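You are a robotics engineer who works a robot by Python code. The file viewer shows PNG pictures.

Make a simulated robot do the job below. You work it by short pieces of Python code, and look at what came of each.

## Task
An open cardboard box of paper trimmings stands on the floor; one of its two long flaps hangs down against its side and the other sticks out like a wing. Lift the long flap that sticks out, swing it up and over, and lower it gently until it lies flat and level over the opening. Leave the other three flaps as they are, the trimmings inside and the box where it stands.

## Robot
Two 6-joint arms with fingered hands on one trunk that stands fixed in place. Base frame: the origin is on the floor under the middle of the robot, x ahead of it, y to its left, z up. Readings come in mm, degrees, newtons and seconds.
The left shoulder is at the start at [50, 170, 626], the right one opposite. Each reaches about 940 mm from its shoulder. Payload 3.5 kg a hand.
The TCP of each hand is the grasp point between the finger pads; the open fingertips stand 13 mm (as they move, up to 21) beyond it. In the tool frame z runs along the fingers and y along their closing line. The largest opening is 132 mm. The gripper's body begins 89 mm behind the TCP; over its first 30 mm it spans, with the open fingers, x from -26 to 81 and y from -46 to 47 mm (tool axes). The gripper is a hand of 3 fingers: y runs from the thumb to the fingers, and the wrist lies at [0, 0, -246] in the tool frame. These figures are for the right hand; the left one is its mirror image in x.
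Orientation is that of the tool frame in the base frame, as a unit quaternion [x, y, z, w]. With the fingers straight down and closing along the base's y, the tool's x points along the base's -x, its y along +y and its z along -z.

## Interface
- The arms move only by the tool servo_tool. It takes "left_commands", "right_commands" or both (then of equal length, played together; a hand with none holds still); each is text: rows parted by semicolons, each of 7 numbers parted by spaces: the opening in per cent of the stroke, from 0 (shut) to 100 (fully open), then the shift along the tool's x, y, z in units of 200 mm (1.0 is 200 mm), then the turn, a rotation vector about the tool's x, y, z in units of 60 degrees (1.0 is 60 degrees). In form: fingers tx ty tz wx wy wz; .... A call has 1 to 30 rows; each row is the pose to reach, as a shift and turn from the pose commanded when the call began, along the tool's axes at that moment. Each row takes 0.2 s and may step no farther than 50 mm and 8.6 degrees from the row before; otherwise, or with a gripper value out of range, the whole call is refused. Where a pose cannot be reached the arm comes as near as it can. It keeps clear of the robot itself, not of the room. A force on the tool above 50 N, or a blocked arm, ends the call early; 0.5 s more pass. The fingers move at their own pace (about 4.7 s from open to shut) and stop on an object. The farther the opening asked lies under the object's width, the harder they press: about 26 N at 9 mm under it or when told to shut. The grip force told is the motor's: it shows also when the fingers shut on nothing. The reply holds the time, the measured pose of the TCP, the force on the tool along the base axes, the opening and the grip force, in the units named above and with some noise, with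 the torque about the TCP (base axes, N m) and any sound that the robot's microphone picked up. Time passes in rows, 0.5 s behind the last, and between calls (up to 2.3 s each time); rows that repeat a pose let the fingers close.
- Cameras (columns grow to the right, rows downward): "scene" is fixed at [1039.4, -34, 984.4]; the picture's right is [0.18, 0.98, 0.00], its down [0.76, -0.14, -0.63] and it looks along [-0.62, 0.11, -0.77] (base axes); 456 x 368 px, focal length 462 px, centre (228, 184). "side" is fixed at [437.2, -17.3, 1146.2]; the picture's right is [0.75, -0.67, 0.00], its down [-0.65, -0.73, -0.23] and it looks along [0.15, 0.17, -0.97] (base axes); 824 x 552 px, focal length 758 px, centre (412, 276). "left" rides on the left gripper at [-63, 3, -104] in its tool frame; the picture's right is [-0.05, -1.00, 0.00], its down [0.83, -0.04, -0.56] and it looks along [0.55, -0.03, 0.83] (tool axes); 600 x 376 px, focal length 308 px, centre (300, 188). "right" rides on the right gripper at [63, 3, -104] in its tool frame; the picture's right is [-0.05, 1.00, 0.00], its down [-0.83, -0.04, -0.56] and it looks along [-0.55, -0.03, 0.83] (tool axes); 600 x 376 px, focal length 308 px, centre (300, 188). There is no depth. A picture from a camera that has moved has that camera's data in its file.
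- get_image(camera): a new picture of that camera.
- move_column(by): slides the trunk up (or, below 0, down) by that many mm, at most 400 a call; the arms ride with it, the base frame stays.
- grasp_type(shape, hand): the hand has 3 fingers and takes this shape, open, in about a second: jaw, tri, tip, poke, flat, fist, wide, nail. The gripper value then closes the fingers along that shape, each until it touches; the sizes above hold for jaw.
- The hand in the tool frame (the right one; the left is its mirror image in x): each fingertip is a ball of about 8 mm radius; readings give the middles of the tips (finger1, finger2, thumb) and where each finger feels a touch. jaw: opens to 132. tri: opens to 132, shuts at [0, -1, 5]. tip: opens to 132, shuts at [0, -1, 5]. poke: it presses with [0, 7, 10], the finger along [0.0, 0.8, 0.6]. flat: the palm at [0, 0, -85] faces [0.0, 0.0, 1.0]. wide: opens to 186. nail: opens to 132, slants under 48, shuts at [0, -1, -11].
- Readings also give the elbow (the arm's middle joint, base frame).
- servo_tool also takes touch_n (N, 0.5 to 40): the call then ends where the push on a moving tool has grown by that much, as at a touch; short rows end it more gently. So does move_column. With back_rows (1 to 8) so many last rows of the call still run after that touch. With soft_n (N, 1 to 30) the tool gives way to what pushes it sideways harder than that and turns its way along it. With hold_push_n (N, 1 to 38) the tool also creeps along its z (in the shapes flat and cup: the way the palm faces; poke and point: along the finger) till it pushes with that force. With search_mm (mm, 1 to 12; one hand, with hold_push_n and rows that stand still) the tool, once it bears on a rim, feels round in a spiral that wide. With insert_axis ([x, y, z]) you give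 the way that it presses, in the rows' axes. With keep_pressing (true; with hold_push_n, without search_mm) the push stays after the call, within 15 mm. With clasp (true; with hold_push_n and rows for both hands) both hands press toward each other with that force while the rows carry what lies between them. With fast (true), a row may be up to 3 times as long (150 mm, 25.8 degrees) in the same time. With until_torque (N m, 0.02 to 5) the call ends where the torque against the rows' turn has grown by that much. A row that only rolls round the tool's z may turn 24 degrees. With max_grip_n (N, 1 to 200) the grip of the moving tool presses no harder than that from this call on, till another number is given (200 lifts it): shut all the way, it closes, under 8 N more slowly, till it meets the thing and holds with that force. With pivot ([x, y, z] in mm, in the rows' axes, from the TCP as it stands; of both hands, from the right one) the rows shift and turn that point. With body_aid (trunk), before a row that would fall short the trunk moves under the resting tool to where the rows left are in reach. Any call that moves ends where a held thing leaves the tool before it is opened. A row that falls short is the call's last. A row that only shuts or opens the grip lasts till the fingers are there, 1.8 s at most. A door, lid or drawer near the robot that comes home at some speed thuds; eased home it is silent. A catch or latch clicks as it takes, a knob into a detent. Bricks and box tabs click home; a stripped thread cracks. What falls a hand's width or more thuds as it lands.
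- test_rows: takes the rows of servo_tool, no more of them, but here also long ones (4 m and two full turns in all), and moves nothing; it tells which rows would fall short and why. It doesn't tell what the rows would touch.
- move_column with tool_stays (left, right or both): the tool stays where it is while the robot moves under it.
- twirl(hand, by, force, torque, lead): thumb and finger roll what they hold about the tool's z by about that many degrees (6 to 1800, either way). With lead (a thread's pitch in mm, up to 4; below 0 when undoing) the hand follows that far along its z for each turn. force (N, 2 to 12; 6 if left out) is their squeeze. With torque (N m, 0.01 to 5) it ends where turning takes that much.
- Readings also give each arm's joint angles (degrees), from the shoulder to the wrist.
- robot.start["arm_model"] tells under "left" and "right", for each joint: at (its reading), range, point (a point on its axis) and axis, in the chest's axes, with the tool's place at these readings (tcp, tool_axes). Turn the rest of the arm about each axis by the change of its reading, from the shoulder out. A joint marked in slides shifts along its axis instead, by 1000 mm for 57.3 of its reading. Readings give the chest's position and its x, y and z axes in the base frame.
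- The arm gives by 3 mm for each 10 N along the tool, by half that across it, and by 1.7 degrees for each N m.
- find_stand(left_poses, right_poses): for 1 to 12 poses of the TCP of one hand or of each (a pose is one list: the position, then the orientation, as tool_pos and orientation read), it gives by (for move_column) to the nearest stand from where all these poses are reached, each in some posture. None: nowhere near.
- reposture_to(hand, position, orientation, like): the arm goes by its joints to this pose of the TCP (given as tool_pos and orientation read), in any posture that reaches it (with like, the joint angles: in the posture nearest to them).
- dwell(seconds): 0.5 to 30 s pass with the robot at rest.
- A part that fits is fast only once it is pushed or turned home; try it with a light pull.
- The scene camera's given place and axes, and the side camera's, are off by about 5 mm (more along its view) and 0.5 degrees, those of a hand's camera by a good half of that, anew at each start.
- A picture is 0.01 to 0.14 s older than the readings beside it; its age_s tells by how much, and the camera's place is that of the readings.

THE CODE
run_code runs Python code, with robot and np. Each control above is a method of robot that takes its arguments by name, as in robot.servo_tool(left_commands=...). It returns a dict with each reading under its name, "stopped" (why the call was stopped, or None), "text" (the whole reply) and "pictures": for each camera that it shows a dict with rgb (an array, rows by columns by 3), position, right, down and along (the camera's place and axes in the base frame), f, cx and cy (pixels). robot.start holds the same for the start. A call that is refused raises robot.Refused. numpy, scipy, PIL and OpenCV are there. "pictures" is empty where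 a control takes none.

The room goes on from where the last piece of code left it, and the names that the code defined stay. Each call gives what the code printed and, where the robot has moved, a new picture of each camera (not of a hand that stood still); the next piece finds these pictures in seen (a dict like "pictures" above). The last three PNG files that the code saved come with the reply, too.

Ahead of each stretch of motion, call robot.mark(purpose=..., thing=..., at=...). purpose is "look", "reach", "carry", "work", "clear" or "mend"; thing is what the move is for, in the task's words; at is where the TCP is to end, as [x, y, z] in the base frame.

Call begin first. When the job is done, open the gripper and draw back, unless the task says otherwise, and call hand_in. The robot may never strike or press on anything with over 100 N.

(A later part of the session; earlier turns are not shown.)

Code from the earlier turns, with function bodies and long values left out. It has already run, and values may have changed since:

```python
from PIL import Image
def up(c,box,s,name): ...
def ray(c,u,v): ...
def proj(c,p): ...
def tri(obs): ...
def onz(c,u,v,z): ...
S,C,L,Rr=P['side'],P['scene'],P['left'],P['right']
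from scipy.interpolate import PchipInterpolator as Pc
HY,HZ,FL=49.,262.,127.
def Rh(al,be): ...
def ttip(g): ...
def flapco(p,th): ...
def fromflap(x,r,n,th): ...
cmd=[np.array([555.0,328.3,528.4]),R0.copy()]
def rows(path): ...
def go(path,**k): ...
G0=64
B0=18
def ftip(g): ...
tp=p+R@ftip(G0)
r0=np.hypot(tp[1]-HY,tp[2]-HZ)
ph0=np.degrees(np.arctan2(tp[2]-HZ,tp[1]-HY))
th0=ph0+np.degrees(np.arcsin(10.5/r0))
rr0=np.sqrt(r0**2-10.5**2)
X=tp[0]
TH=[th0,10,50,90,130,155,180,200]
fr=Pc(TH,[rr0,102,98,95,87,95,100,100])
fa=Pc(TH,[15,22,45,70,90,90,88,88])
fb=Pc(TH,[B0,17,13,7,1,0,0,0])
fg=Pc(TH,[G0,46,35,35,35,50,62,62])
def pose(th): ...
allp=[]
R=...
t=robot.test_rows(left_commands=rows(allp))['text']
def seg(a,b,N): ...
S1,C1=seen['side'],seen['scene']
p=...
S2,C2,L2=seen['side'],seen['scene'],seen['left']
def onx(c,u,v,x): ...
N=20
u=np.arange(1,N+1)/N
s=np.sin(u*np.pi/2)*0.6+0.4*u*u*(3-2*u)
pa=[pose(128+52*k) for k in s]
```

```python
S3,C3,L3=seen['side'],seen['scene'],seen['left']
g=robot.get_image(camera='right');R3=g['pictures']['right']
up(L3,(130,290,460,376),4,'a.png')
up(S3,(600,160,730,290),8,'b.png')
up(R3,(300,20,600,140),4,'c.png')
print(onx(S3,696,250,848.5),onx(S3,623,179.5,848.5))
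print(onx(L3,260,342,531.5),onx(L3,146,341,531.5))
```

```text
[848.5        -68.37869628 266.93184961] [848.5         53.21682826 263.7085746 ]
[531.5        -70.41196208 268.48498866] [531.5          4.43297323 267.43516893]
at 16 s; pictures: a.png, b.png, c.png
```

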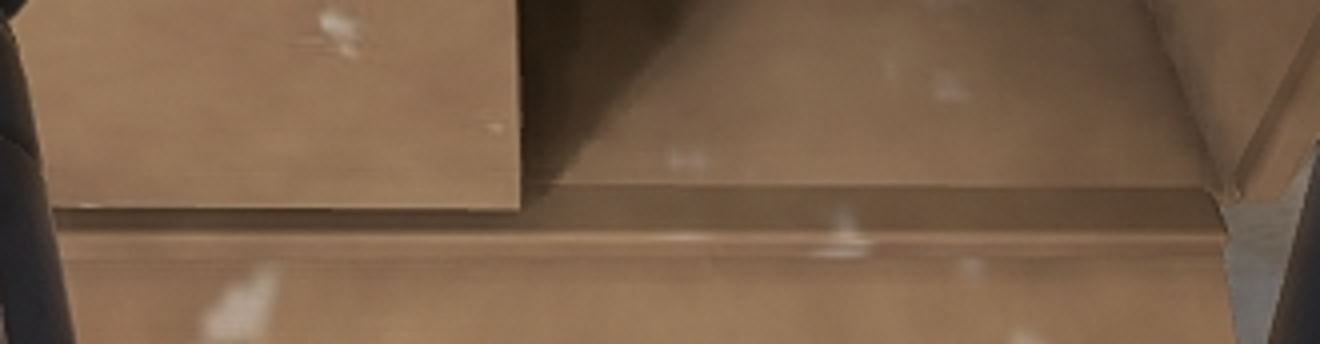

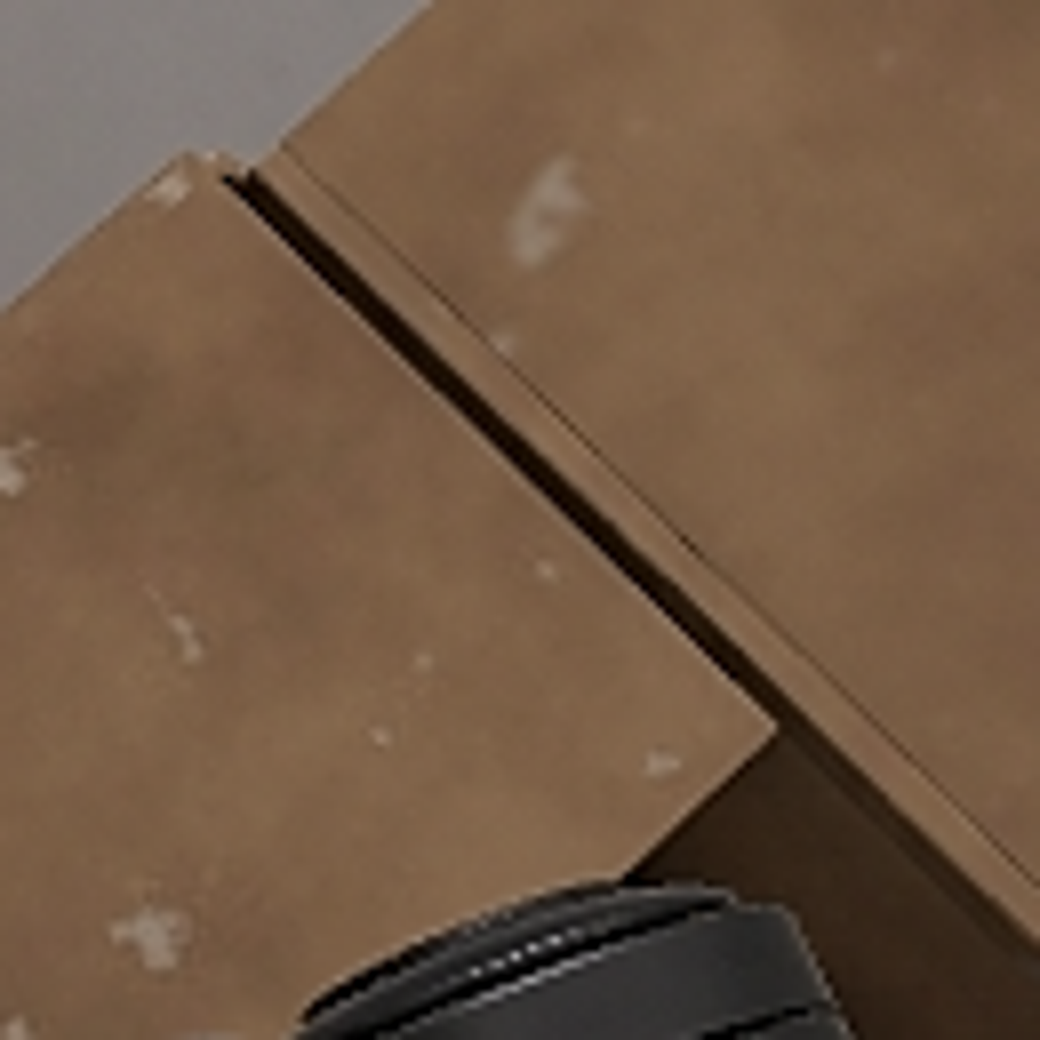

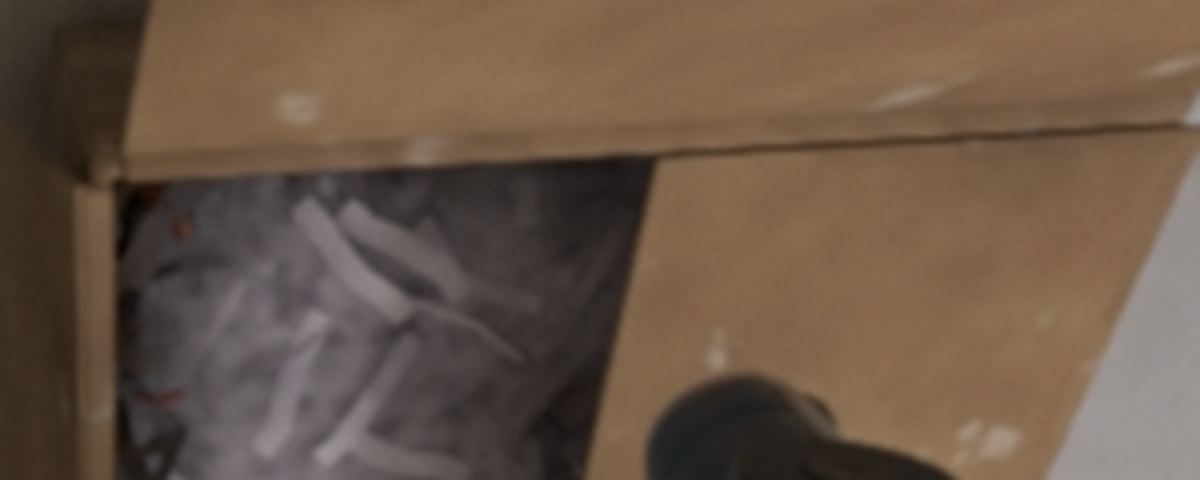

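```python
p0,Rc=cmd[0].copy(),cmd[1].copy()
pa=[(p0+[0,0,dz],Rc,g) for dz,g in [(2,62),(6,62),(13,66),(23,71),(34,76),(45,81)]]
robot.mark(purpose="clear",thing="the long flap that sticks out",at=np.round(pa[-1][0]).tolist())
r=go(pa)
up(seen['side'],(600,160,730,290),8,'b.png')
```

```text
max step [11.  0.]
clock: 18.1
left_tool_pos: [668.2, -89.0, 324.0]
left_orientation: [0.0, 1.0, -0.017, 0.0]
left_ft_force: [0.5, 0.4, 0.1]
left_moment: [0.04, 0.0, -0.02]
left_opening: 78.4
left_grasp_force: 0.0
left_shape: jaw
left_fingertips: [[-11.5, 47.8, 4.9], [11.7, 47.8, 5.1], [-0.5, -49.0, 3.7]]
left_joint angles: [-22.1, 85.2, 0.0, 14.3, 1.8, -84.5, 112.0]
left_elbow: [576.1, -44.9, 577.1]
left joints allow a turn about the tool's z of: [280.0, -60.0]
trunk travel left (down, up): [-111.0, 599.0]
chest position: [-0.6, 0.5, 625.5]
chest axes: [[1.0, 0.0, -0.0002], [0.0, 1.0, 0.0003], [0.0002, -0.0003, 1.0]]
stopped None cmd [669.5 -90.  323.9]
at 18 s; pictures: scene, left, side, b.png
```

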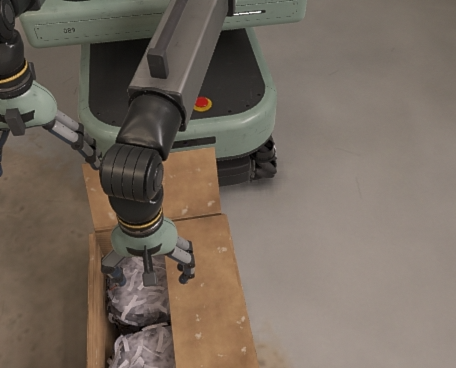

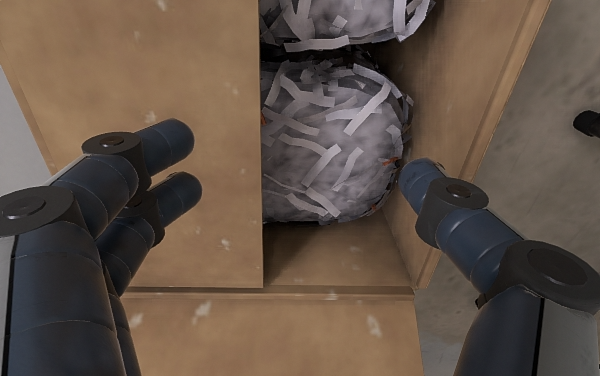

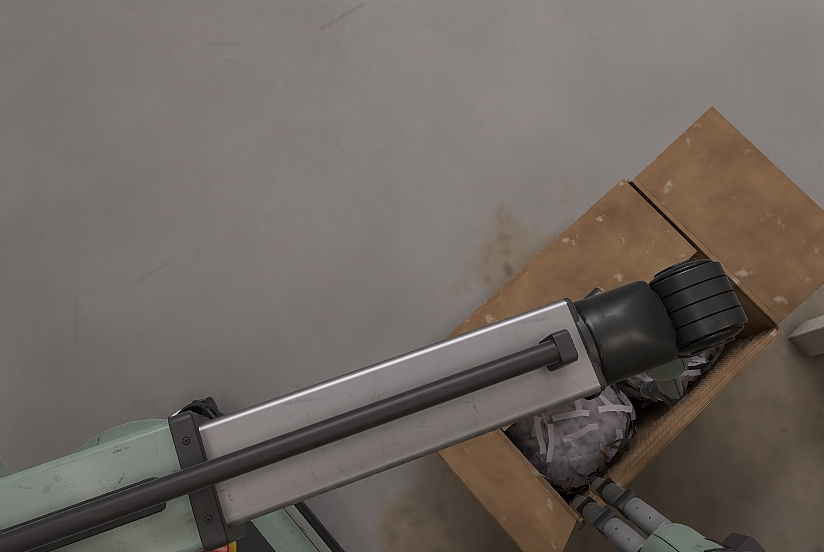

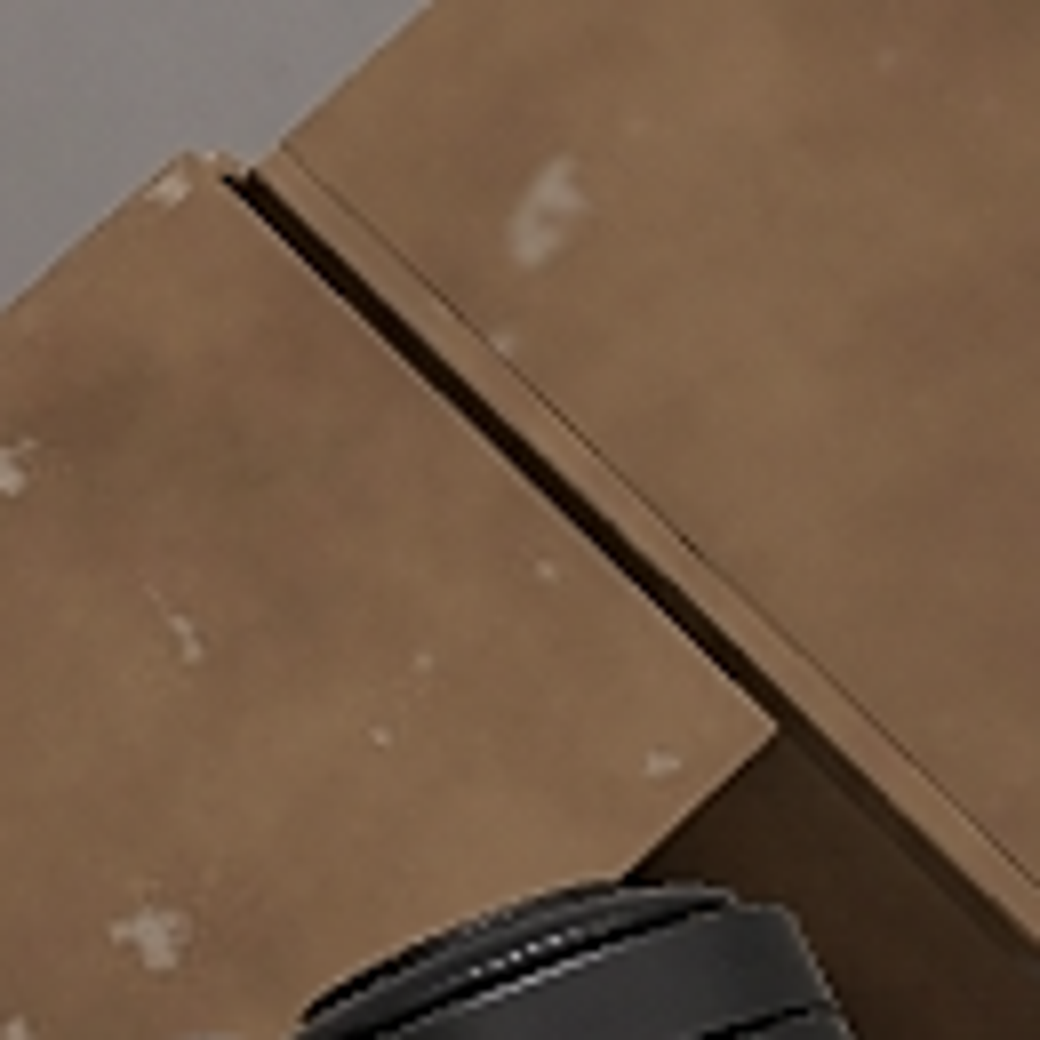

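```python
p0=cmd[0].copy();pe=np.array([590,250,500.])
B=[p0,p0+[0,20,130],pe];N=14;pa=[]
for i in range(1,N+1):
    u=i/N;s=u*u*(3-2*u)
    pa.append(((1-s)**2*B[0]+2*s*(1-s)*B[1]+s*s*B[2],Rh(88+2*s,0),min(132,81+5.5*i)))
robot.mark(purpose="clear",thing="the long flap that sticks out",at=pe.tolist())
r=go(pa)
```

```text
max step [49.   0.2]
clock: 21.5
left_tool_pos: [587.9, 250.8, 500.4]
left_orientation: [0.0, 1.0, -0.003, 0.0]
left_ft_force: [-0.2, 0.0, 0.5]
left_moment: [0.05, -0.02, -0.01]
left_opening: 131.0
left_grasp_force: 0.0
left_shape: jaw
left_fingertips: [[-12.0, 74.7, 4.6], [11.8, 74.2, 5.0], [0.5, -74.8, 4.4]]
left_joint angles: [8.6, 102.5, 0.0, 7.9, 0.3, -102.5, 81.4]
left_elbow: [491.9, 237.2, 724.6]
left joints allow a turn about the tool's z of: [250.0, -90.0]
trunk travel left (down, up): [-111.0, 599.0]
chest position: [-0.6, 0.7, 625.5]
chest axes: [[1.0, 0.0, -0.0001], [0.0, 1.0, 0.0], [0.0001, 0.0, 1.0]]
stopped None cmd [590. 250. 500.]
at 22 s; pictures: scene, left, side
```

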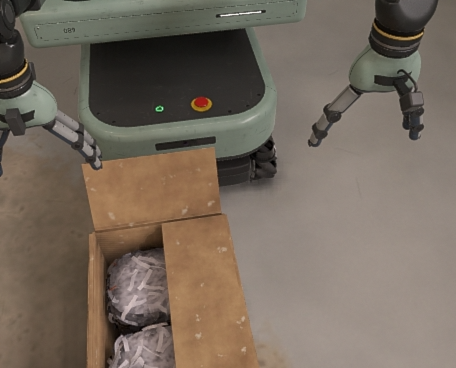

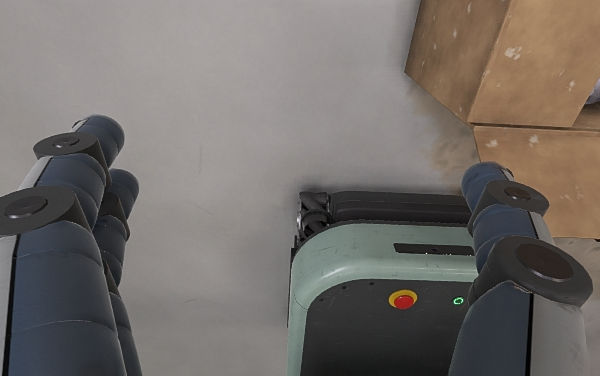

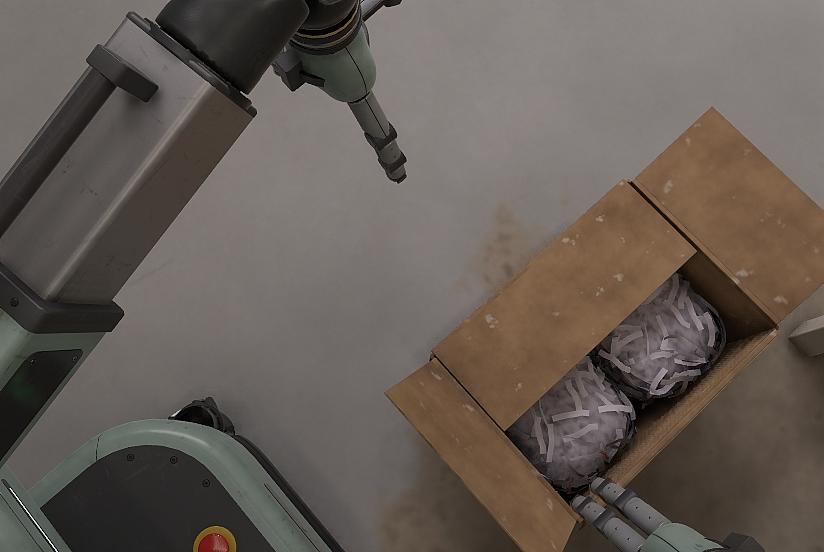

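```python
S4,C4,L4=seen['side'],seen['scene'],seen['left']
a,e1=tri([(S4,505,430),(C4,162,223.5),(L4,571,127)]);b,e2=tri([(S4,432,351),(C4,226,215),(L4,468,122)])
print(np.round(a,1),e1,np.round(b,1),e2,'slope',np.degrees(np.arctan2(a[2]-b[2],b[1]-a[1])))
R4=robot.get_image(camera='right')['pictures']['right']
for n,(x,y) in {'a.png':(S,S4),'c.png':(Rr,R4)}.items():
    Image.fromarray(np.clip(np.abs(x['rgb'].astype(int)-y['rgb'].astype(int))*4,0,255).astype(np.uint8)).save(n)
```

```text
[531.2 -69.6 267.6] [[-0.6, 0.5], [-0.1, -0.8], [0.5, -2.0]] [530.6  52.2 265.2] [[0.1, 0.4], [-0.3, -1.0], [-0.4, -2.0]] slope 1.1277879494654115
at 22 s; pictures: a.png, c.png
```

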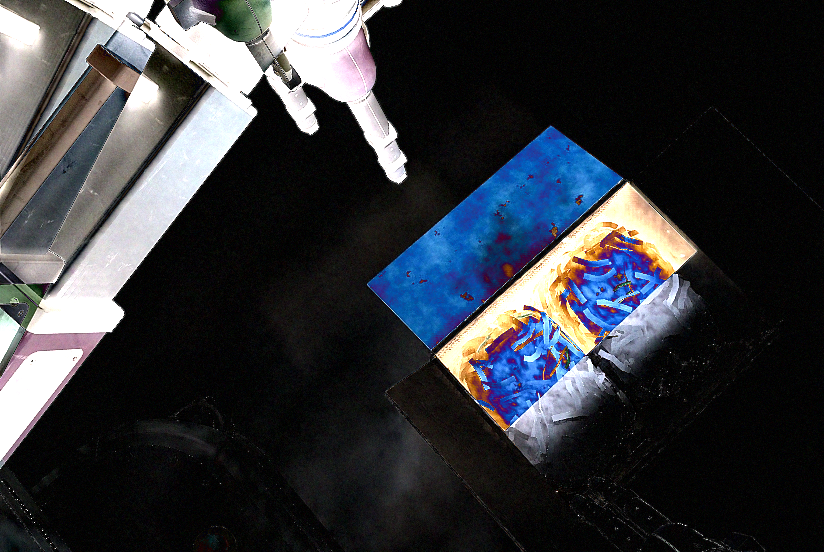

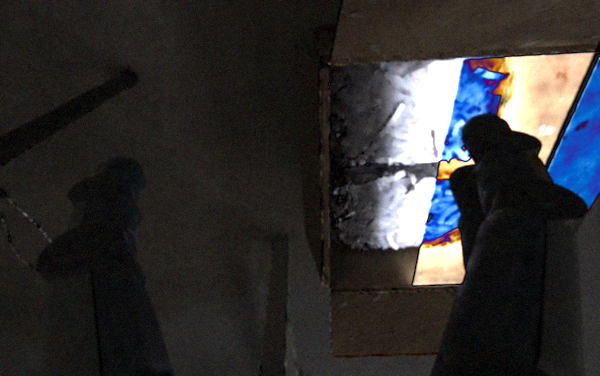

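Request:
hand_in()

```text
Handed in.
```

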